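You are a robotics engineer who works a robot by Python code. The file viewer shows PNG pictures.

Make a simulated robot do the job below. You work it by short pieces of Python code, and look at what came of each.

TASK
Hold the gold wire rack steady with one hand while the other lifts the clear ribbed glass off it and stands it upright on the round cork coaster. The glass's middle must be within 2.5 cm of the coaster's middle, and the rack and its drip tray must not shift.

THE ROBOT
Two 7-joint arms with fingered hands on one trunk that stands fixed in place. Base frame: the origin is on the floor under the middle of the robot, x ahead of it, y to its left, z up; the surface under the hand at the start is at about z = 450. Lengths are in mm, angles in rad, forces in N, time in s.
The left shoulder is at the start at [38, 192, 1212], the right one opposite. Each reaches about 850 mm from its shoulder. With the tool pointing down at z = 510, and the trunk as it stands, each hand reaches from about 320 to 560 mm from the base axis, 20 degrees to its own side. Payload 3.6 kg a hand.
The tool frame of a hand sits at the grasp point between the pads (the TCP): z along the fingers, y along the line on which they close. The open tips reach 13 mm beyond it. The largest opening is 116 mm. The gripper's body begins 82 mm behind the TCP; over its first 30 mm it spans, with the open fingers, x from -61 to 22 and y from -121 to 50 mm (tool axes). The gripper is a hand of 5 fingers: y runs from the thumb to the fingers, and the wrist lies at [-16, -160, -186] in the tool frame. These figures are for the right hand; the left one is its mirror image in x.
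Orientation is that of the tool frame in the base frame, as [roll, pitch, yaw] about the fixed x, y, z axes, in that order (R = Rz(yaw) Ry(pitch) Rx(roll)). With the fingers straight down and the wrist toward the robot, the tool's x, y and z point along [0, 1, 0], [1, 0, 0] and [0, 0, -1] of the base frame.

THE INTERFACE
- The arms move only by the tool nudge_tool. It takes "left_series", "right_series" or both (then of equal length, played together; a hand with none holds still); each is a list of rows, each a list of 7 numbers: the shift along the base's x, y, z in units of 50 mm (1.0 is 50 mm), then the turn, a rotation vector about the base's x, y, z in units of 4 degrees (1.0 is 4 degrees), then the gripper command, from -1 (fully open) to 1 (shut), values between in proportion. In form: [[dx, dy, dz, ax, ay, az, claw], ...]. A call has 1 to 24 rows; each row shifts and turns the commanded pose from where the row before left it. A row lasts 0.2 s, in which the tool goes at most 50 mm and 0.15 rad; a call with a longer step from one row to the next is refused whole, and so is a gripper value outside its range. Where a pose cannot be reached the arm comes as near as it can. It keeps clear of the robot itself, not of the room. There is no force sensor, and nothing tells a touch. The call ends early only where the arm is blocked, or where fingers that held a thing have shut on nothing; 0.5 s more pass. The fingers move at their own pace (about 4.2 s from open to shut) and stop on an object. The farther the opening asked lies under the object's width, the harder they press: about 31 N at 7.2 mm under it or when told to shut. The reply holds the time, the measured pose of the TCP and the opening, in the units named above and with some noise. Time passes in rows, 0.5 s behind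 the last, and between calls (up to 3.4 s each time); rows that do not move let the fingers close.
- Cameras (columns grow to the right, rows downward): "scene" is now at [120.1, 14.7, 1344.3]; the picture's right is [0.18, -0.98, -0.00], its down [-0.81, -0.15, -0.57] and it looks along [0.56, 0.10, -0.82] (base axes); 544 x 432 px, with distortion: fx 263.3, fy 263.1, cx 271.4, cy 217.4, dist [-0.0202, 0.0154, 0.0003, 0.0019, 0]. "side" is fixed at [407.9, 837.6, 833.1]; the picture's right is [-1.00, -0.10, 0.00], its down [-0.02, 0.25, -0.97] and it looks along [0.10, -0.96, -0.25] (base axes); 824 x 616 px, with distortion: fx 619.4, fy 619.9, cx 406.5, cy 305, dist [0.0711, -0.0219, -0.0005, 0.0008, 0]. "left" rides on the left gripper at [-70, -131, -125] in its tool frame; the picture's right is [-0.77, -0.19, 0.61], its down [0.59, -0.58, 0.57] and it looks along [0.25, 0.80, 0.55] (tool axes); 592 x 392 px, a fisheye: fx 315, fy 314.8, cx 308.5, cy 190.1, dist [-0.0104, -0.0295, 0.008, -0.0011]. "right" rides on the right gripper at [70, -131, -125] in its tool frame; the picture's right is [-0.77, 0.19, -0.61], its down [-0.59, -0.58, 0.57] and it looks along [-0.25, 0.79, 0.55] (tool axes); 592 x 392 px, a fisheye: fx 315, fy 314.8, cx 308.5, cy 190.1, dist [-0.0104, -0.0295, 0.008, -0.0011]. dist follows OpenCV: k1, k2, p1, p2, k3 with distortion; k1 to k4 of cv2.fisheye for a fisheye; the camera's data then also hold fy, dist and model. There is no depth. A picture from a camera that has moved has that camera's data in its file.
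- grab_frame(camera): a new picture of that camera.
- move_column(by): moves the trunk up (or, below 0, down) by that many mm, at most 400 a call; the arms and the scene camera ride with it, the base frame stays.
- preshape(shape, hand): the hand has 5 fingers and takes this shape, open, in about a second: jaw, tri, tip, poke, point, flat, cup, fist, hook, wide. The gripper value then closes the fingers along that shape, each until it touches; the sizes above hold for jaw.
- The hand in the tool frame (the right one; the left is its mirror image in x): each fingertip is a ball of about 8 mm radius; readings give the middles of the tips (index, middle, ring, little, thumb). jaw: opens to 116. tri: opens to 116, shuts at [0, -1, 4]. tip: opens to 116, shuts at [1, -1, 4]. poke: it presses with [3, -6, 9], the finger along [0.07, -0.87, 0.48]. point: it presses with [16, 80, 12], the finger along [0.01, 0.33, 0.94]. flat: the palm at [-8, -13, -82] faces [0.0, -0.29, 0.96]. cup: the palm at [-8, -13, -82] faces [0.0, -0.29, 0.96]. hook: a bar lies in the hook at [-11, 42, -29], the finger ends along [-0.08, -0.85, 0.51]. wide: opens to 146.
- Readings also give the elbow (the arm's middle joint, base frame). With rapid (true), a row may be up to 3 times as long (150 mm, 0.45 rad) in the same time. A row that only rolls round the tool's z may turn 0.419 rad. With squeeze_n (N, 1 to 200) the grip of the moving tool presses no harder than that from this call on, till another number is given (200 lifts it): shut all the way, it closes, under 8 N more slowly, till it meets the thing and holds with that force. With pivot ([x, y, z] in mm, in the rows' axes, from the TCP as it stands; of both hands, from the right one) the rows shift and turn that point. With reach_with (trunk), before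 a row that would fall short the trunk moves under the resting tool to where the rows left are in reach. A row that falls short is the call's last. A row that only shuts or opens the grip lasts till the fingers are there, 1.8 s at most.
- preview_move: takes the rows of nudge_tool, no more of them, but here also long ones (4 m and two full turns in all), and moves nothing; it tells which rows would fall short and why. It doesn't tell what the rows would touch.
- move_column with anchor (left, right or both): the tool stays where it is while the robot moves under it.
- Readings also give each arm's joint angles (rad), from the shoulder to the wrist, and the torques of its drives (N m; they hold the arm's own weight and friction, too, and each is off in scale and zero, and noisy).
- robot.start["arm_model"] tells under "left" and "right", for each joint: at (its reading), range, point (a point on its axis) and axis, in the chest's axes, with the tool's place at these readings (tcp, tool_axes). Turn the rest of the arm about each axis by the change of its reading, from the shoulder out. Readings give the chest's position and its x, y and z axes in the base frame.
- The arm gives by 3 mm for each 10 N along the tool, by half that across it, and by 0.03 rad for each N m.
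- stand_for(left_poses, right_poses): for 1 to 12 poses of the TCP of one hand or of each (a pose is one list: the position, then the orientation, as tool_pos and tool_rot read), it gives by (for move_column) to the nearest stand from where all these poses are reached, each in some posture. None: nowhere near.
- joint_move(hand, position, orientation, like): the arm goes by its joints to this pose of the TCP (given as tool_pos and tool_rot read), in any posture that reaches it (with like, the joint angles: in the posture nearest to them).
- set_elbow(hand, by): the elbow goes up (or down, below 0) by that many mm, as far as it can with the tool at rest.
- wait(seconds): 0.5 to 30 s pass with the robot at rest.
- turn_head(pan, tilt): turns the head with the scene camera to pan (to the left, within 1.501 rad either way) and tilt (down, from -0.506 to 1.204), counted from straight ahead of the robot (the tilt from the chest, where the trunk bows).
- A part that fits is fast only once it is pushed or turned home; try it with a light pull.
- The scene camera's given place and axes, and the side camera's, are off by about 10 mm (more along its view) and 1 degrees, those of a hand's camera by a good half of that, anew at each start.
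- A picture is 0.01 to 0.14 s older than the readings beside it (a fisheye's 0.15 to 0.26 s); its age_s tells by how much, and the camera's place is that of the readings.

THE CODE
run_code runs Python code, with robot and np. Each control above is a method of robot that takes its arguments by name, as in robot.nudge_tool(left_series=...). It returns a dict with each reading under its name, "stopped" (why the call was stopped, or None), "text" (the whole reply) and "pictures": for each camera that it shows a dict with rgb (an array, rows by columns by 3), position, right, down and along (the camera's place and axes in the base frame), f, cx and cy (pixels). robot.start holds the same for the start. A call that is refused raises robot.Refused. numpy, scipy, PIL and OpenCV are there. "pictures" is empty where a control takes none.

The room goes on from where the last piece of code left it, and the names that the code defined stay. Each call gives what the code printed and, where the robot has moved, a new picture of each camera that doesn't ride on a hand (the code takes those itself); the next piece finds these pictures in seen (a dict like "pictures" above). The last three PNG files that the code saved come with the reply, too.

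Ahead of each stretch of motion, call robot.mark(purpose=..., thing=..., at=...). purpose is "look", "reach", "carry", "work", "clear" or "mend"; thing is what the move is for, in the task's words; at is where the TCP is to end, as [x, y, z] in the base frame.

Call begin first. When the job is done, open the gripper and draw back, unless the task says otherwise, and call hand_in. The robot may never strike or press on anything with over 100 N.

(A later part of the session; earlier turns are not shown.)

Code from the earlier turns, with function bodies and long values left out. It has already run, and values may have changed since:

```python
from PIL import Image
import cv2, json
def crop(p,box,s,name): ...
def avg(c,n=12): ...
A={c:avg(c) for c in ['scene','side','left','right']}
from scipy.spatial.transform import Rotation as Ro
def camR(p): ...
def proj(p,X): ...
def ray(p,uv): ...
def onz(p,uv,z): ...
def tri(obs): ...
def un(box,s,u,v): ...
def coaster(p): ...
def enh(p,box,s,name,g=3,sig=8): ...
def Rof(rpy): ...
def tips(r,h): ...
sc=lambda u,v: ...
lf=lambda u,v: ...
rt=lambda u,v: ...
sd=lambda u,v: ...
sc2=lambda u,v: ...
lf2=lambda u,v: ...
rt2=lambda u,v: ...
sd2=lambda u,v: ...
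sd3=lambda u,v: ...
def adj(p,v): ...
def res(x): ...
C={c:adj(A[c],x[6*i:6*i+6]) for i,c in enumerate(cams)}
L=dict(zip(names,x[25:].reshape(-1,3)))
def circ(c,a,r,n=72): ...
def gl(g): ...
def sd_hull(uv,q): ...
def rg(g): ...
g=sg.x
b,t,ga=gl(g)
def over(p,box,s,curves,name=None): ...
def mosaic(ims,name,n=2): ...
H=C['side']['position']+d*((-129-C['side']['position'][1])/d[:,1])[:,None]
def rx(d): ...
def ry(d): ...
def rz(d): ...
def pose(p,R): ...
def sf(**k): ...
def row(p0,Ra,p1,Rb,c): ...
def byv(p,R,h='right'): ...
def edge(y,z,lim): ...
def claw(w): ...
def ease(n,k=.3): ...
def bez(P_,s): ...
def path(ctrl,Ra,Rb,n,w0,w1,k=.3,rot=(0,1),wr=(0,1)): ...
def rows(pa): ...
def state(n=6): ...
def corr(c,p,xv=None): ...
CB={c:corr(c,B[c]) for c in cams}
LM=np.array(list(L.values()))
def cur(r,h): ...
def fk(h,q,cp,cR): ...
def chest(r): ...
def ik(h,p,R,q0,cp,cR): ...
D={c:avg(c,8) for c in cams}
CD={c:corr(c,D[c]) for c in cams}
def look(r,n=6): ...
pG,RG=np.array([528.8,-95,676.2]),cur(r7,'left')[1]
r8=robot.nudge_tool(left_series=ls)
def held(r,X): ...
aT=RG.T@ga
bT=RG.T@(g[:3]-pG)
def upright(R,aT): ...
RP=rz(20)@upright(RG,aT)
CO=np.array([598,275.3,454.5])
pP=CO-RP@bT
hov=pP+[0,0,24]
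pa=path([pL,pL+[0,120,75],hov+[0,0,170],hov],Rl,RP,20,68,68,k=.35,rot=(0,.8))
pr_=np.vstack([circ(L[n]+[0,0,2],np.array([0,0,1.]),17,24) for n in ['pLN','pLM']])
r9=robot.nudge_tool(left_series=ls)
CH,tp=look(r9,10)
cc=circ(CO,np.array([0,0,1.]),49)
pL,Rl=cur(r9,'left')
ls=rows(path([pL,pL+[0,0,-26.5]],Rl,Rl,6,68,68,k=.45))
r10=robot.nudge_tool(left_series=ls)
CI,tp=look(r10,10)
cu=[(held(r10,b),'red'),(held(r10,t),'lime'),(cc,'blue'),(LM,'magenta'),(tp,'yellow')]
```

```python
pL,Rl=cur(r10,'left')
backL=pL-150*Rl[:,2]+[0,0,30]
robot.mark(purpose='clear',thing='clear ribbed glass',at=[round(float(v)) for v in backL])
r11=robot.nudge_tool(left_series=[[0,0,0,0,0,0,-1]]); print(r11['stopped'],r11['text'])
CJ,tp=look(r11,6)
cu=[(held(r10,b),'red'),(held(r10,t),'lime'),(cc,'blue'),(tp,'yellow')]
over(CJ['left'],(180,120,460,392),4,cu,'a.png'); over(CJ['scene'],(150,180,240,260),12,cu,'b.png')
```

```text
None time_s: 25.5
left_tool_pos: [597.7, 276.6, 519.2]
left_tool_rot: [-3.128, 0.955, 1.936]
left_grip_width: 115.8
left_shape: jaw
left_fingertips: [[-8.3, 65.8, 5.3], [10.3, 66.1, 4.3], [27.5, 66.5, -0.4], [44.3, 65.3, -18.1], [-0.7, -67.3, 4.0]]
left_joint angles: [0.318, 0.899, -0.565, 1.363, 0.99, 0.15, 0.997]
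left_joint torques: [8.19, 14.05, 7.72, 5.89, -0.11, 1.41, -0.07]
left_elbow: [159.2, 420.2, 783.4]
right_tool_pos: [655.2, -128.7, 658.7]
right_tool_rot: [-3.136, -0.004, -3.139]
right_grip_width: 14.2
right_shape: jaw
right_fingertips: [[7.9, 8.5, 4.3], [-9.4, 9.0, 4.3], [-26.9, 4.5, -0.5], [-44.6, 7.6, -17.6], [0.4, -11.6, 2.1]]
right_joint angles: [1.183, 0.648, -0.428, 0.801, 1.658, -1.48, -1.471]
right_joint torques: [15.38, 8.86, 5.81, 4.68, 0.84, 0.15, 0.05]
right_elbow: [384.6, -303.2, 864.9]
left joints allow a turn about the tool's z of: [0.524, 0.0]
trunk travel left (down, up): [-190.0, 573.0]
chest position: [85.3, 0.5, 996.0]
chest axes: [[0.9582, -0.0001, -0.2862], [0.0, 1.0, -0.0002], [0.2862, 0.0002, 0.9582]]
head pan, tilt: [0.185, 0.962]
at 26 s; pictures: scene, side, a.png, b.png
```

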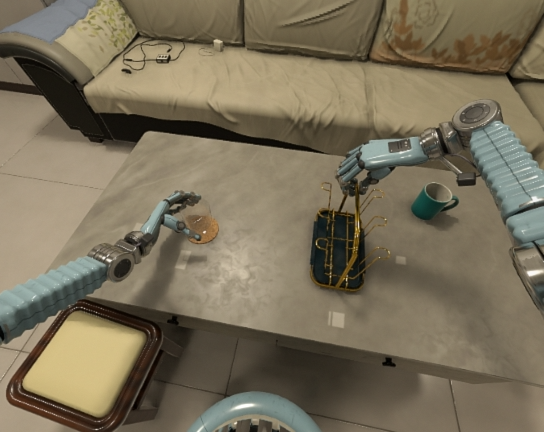

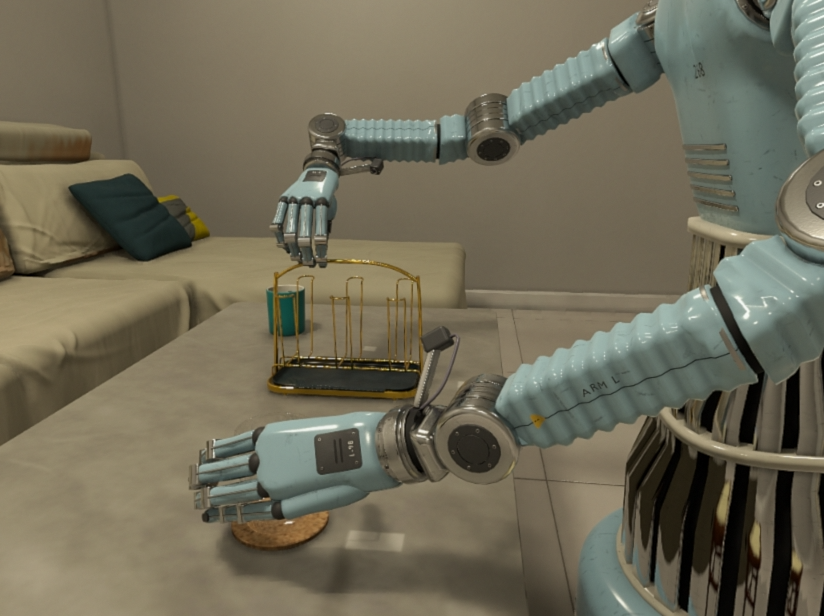

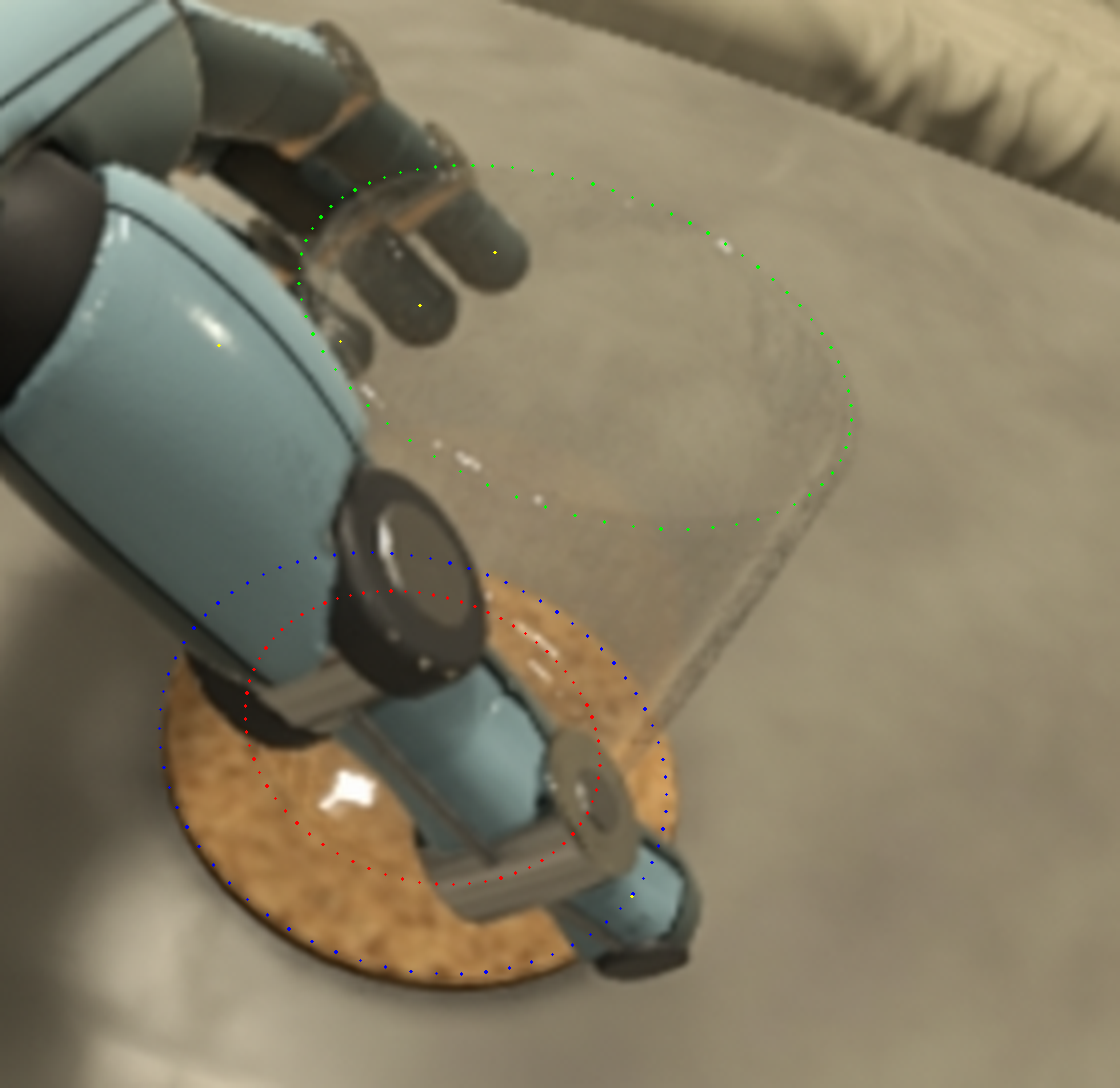

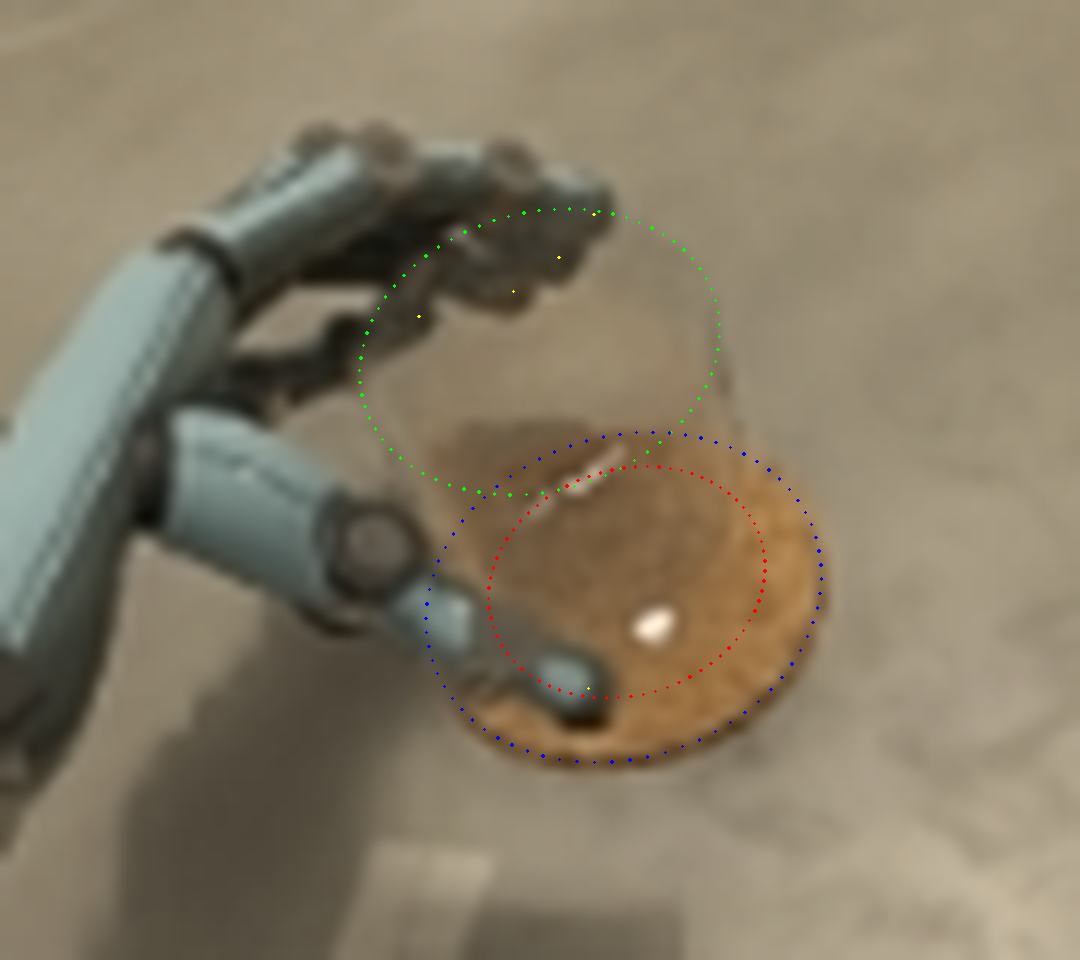

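```python
pL,Rl=cur(r11,'left'); pR,Rr=cur(r11,'right')
backR=pR+[-50,-55,135]
ls=rows(path([pL,pL-90*Rl[:,2],backL],Rl,Rl,16,116,116,k=.3))
rs=[[0,0,0,0,0,0,-1]]*6+rows(path([pR,pR+[0,0,90],backR],Rr,Rr,10,116,116,k=.4))
pv=robot.preview_move(left_series=ls,right_series=rs)['text']; print(pv)
if 'every row is in reach' in pv:
    robot.mark(purpose='clear',thing='gold wire rack',at=[round(float(v)) for v in backR])
    r12=robot.nudge_tool(left_series=ls,right_series=rs); print(r12['stopped'],r12['text'])
    CK,tp=look(r12,12)
    up=np.array([0,0,1.])
    cu=[(circ(CO,up,34.3),'red'),(circ(CO+98*up,up,40),'lime'),(cc,'blue')]
    mosaic([over(CK['side'],(200,400,360,560),5,cu),over(CK['side'],(200,400,360,560),5,[])],'a.png')
    mosaic([over(C['side'],(255,215,445,410),4,[(LM,'magenta')]),over(CK['side'],(255,215,445,410),4,[(LM,'magenta')])],'b.png')
    mosaic([over(CK['left'],(330,190,530,392),4,cu),over(CK['scene'],(160,180,240,260),10,cu)],'c.png')
    def shift(p,q,box):
        f=lambda z:np.float32(z['flt'][box[1]:box[3],box[0]:box[2]].mean(2))
        return cv2.findTransformECC(f(p),f(q),np.eye(2,3,dtype=np.float32),cv2.MOTION_TRANSLATION)[1][:,2]
    print('rack shift px side',shift(A['side'],CK['side'],(262,345,430,405)),'scene',shift(D['scene'],CK['scene'],(305,262,370,298)),'sticker',shift(D['scene'],CK['scene'],(322,306,352,334)))
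```

```text
rows 16 max step 15.313368034539081 0.0
rows 10 max step 26.944532814322784 0.0
every row is in reach
left fingertips at the last pose, as now bent (base frame): [[623.0, 406.0, 643.0], [619.0, 417.0, 629.0], [615.0, 430.0, 616.0], [605.0, 452.0, 614.0], [496.0, 365.0, 638.0]]
right fingertips at the last pose, as now bent (base frame): [[597.0, -175.0, 790.0], [614.0, -175.0, 789.0], [632.0, -178.0, 794.0], [649.0, -176.0, 810.0], [605.0, -196.0, 792.0]]
None time_s: 29.2
left_tool_pos: [558.6, 392.8, 639.3]
left_tool_rot: [-3.128, 0.955, 1.936]
left_grip_width: 115.8
left_shape: jaw
left_fingertips: [[-8.3, 65.8, 5.3], [10.3, 66.1, 4.3], [27.5, 66.5, -0.4], [44.4, 64.8, -18.8], [-0.7, -67.3, 4.0]]
left_joint angles: [0.152, 1.44, -0.583, 1.593, 1.065, 0.325, 1.335]
left_joint torques: [6.87, 18.93, 8.98, 1.14, 0.06, 1.3, -0.1]
left_elbow: [135.6, 499.6, 929.7]
right_tool_pos: [603.1, -182.7, 794.4]
right_tool_rot: [-3.134, -0.004, -3.139]
right_grip_width: 115.4
right_shape: jaw
right_fingertips: [[8.6, 65.9, 5.0], [-10.1, 66.0, 5.3], [-27.2, 65.6, 0.1], [-43.9, 63.3, -17.7], [-0.2, -66.5, 4.3]]
right_joint angles: [1.11, 0.937, -0.3, 1.267, 1.82, -1.634, -1.143]
right_joint torques: [13.73, 10.54, 7.9, 3.96, 0.97, 0.79, 0.09]
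right_elbow: [345.8, -388.5, 898.3]
left joints allow a turn about the tool's z of: [0.873, -0.175]
right joints allow a turn about the tool's z of: [2.094, -0.524]
trunk travel left (down, up): [-190.0, 573.0]
chest position: [85.4, 0.5, 996.0]
chest axes: [[0.9581, -0.0001, -0.2863], [0.0, 1.0, -0.0002], [0.2863, 0.0001, 0.9581]]
head pan, tilt: [0.185, 0.962]
rack shift px side [ 2.27 -6.47] scene [-0.15 -0.05] sticker [-0.68 -1.27]
at 29 s; pictures: scene, side, a.png, b.png, c.png
```

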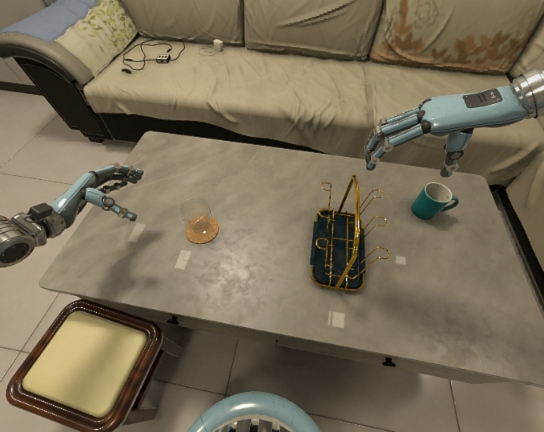

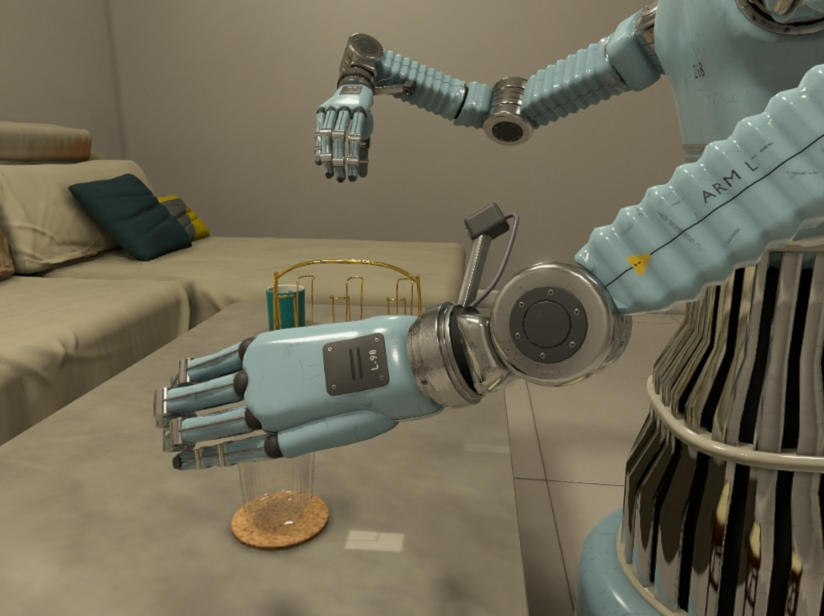

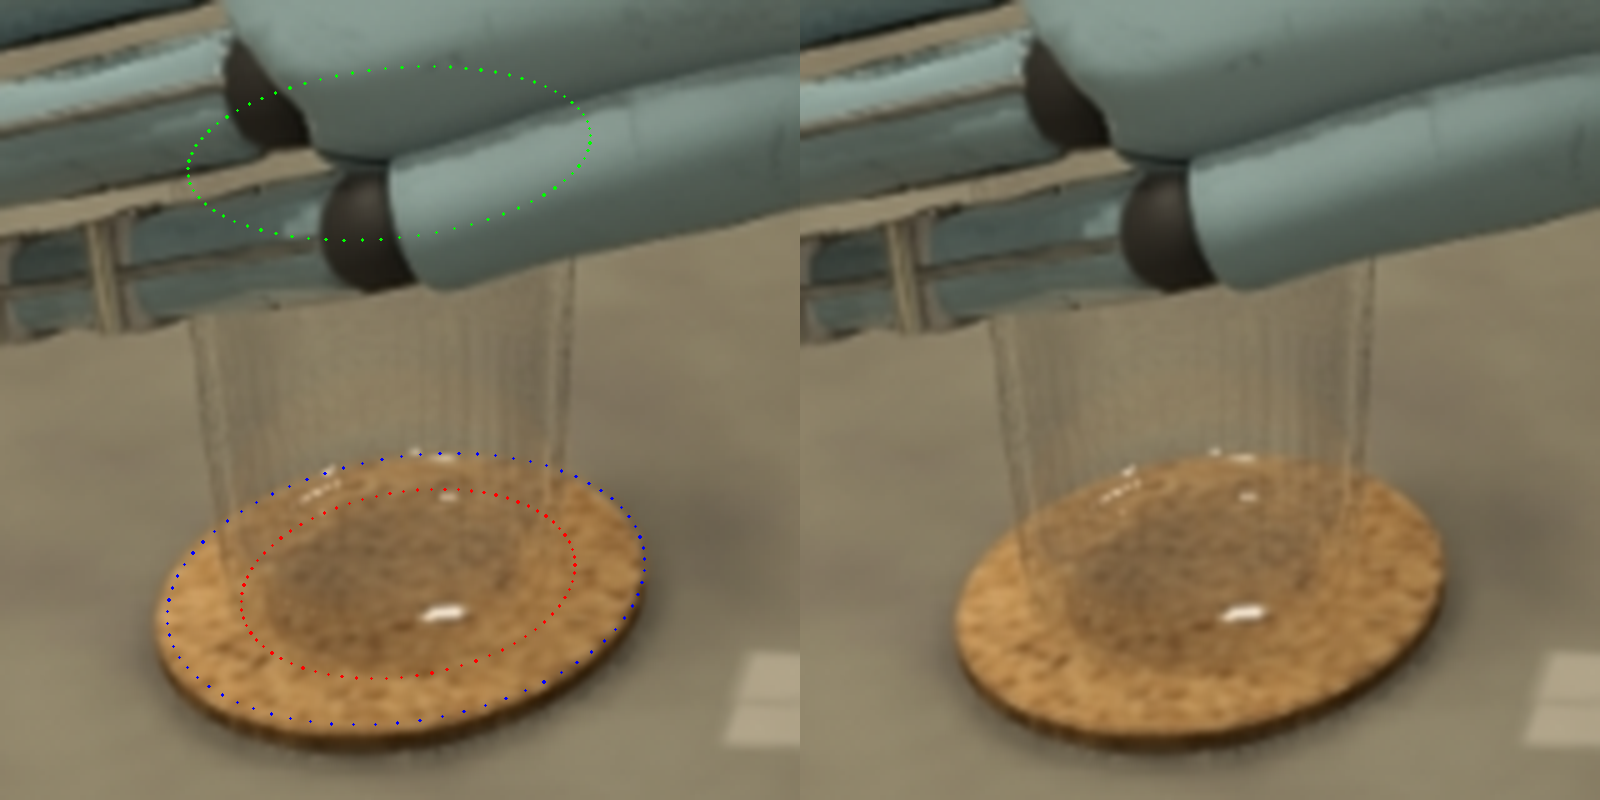

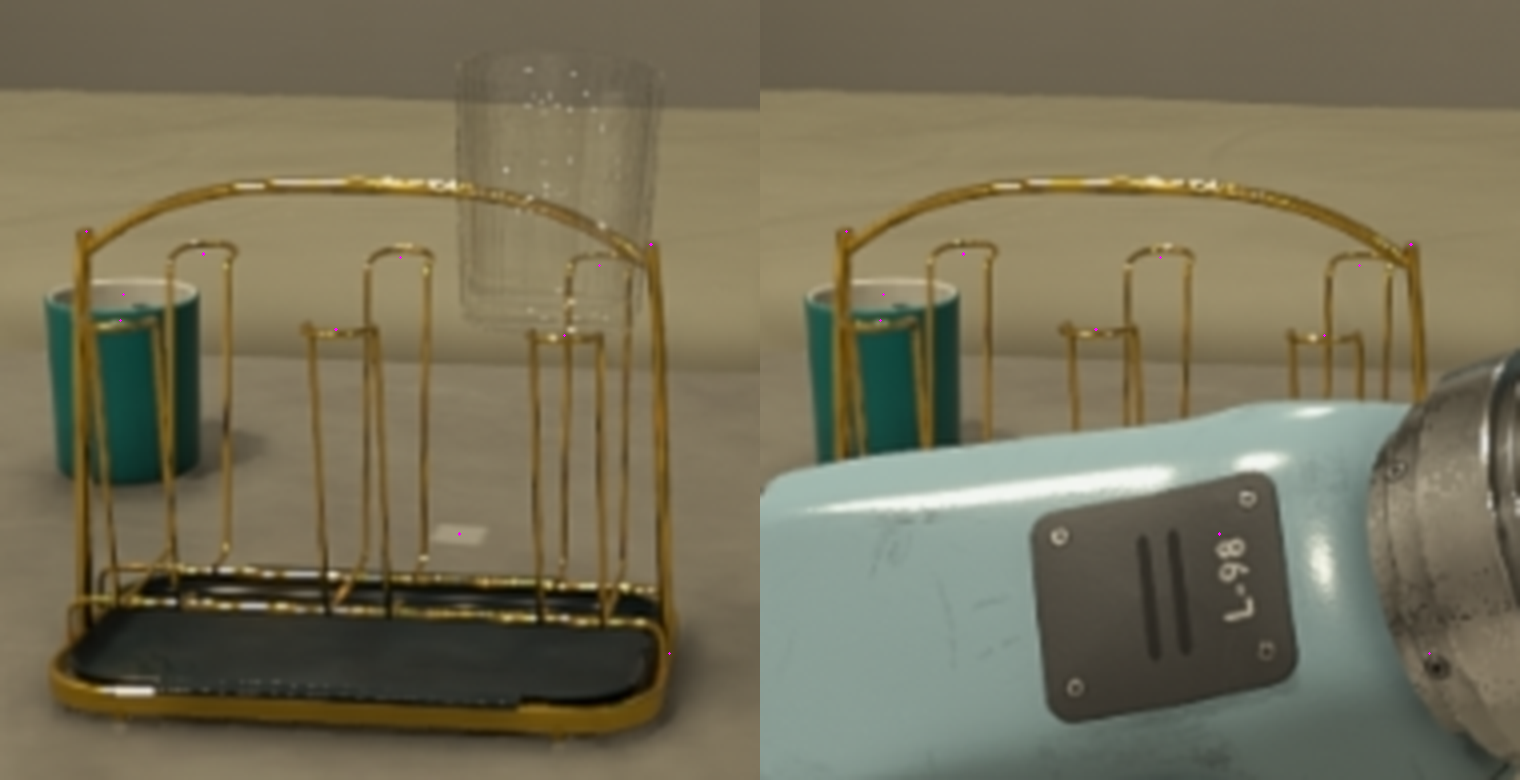

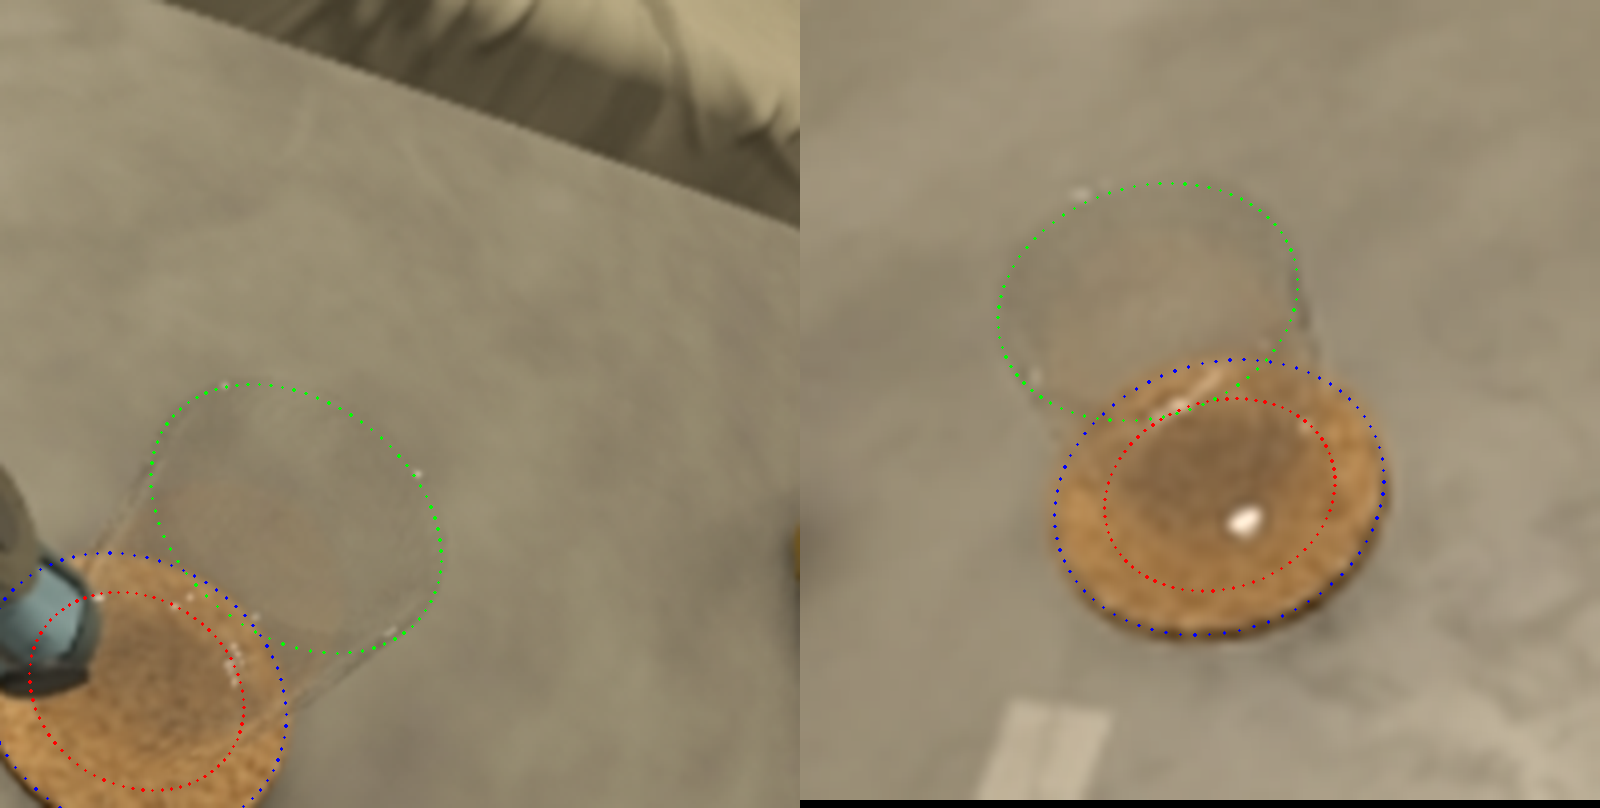

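```python
print('top, final',shift(A['side'],CK['side'],(296,255,366,315)),'base before release',shift(A['side'],CJ['side'],(262,345,410,402)))
pp=np.array([L[n] for n in ['postF','postN','postNb','pLF','pLM','pLN','pRF','pRM','pRN','B_fl','B_fr','B_nl','B_nr','C']])
def top(p,z=463):
    xs,ys=np.meshgrid(np.arange(780,370,-.5),np.arange(0,-340,-.5),indexing='ij'); uv=proj(p,np.c_[xs.ravel(),ys.ravel(),np.full(xs.size,z)]).astype(np.float32).reshape(*xs.shape,2)
    im=cv2.remap(p['rgb'],uv[...,0],uv[...,1],cv2.INTER_CUBIC); im[::100,::4]=255; im[::4,::100]=255; return Image.fromarray(im)
mosaic([top(CD['scene']),top(CK['scene']),top(CB['right']),top(CK['right'])],'a.png')
over(CK['right'],(0,100,400,392),3.5,[(pp,'magenta'),(H,'blue')],'b.png')
```

```text
top, final [-0.08 -0.01] base before release [ 0.17 -0.03]
at 29 s; pictures: a.png, b.png
```

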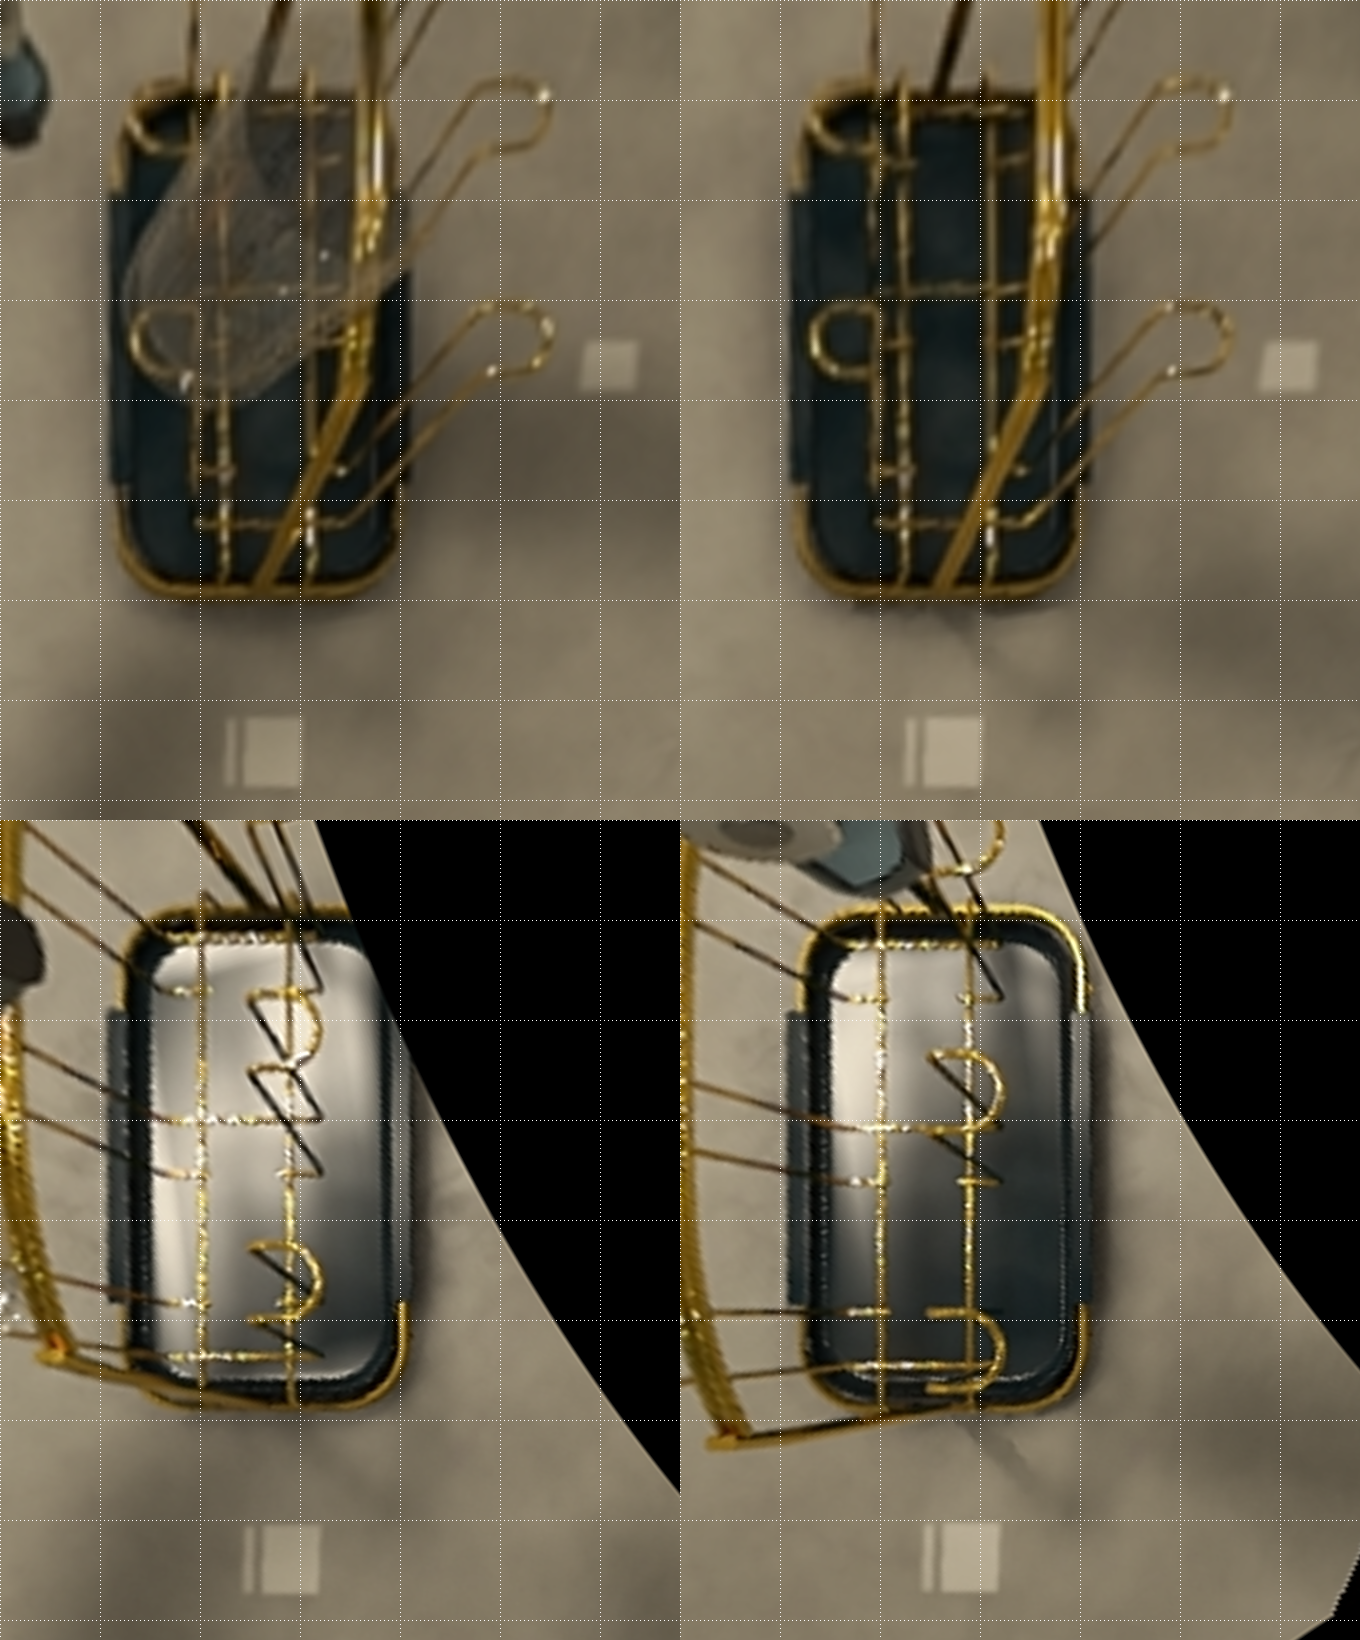

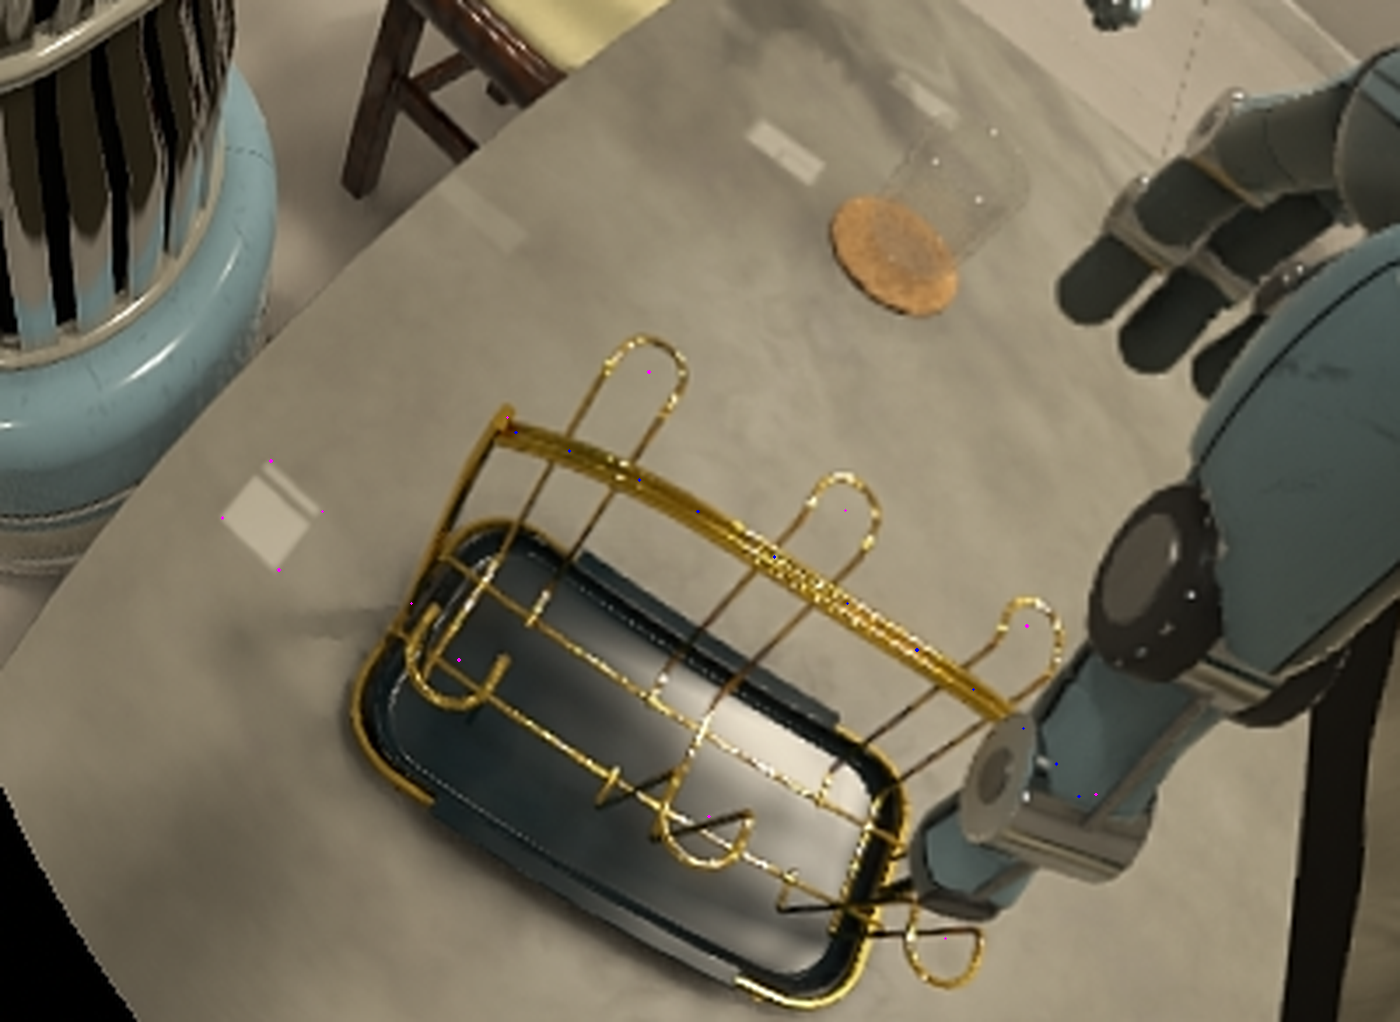

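Request:
hand_in()

```text
Handed in.
```

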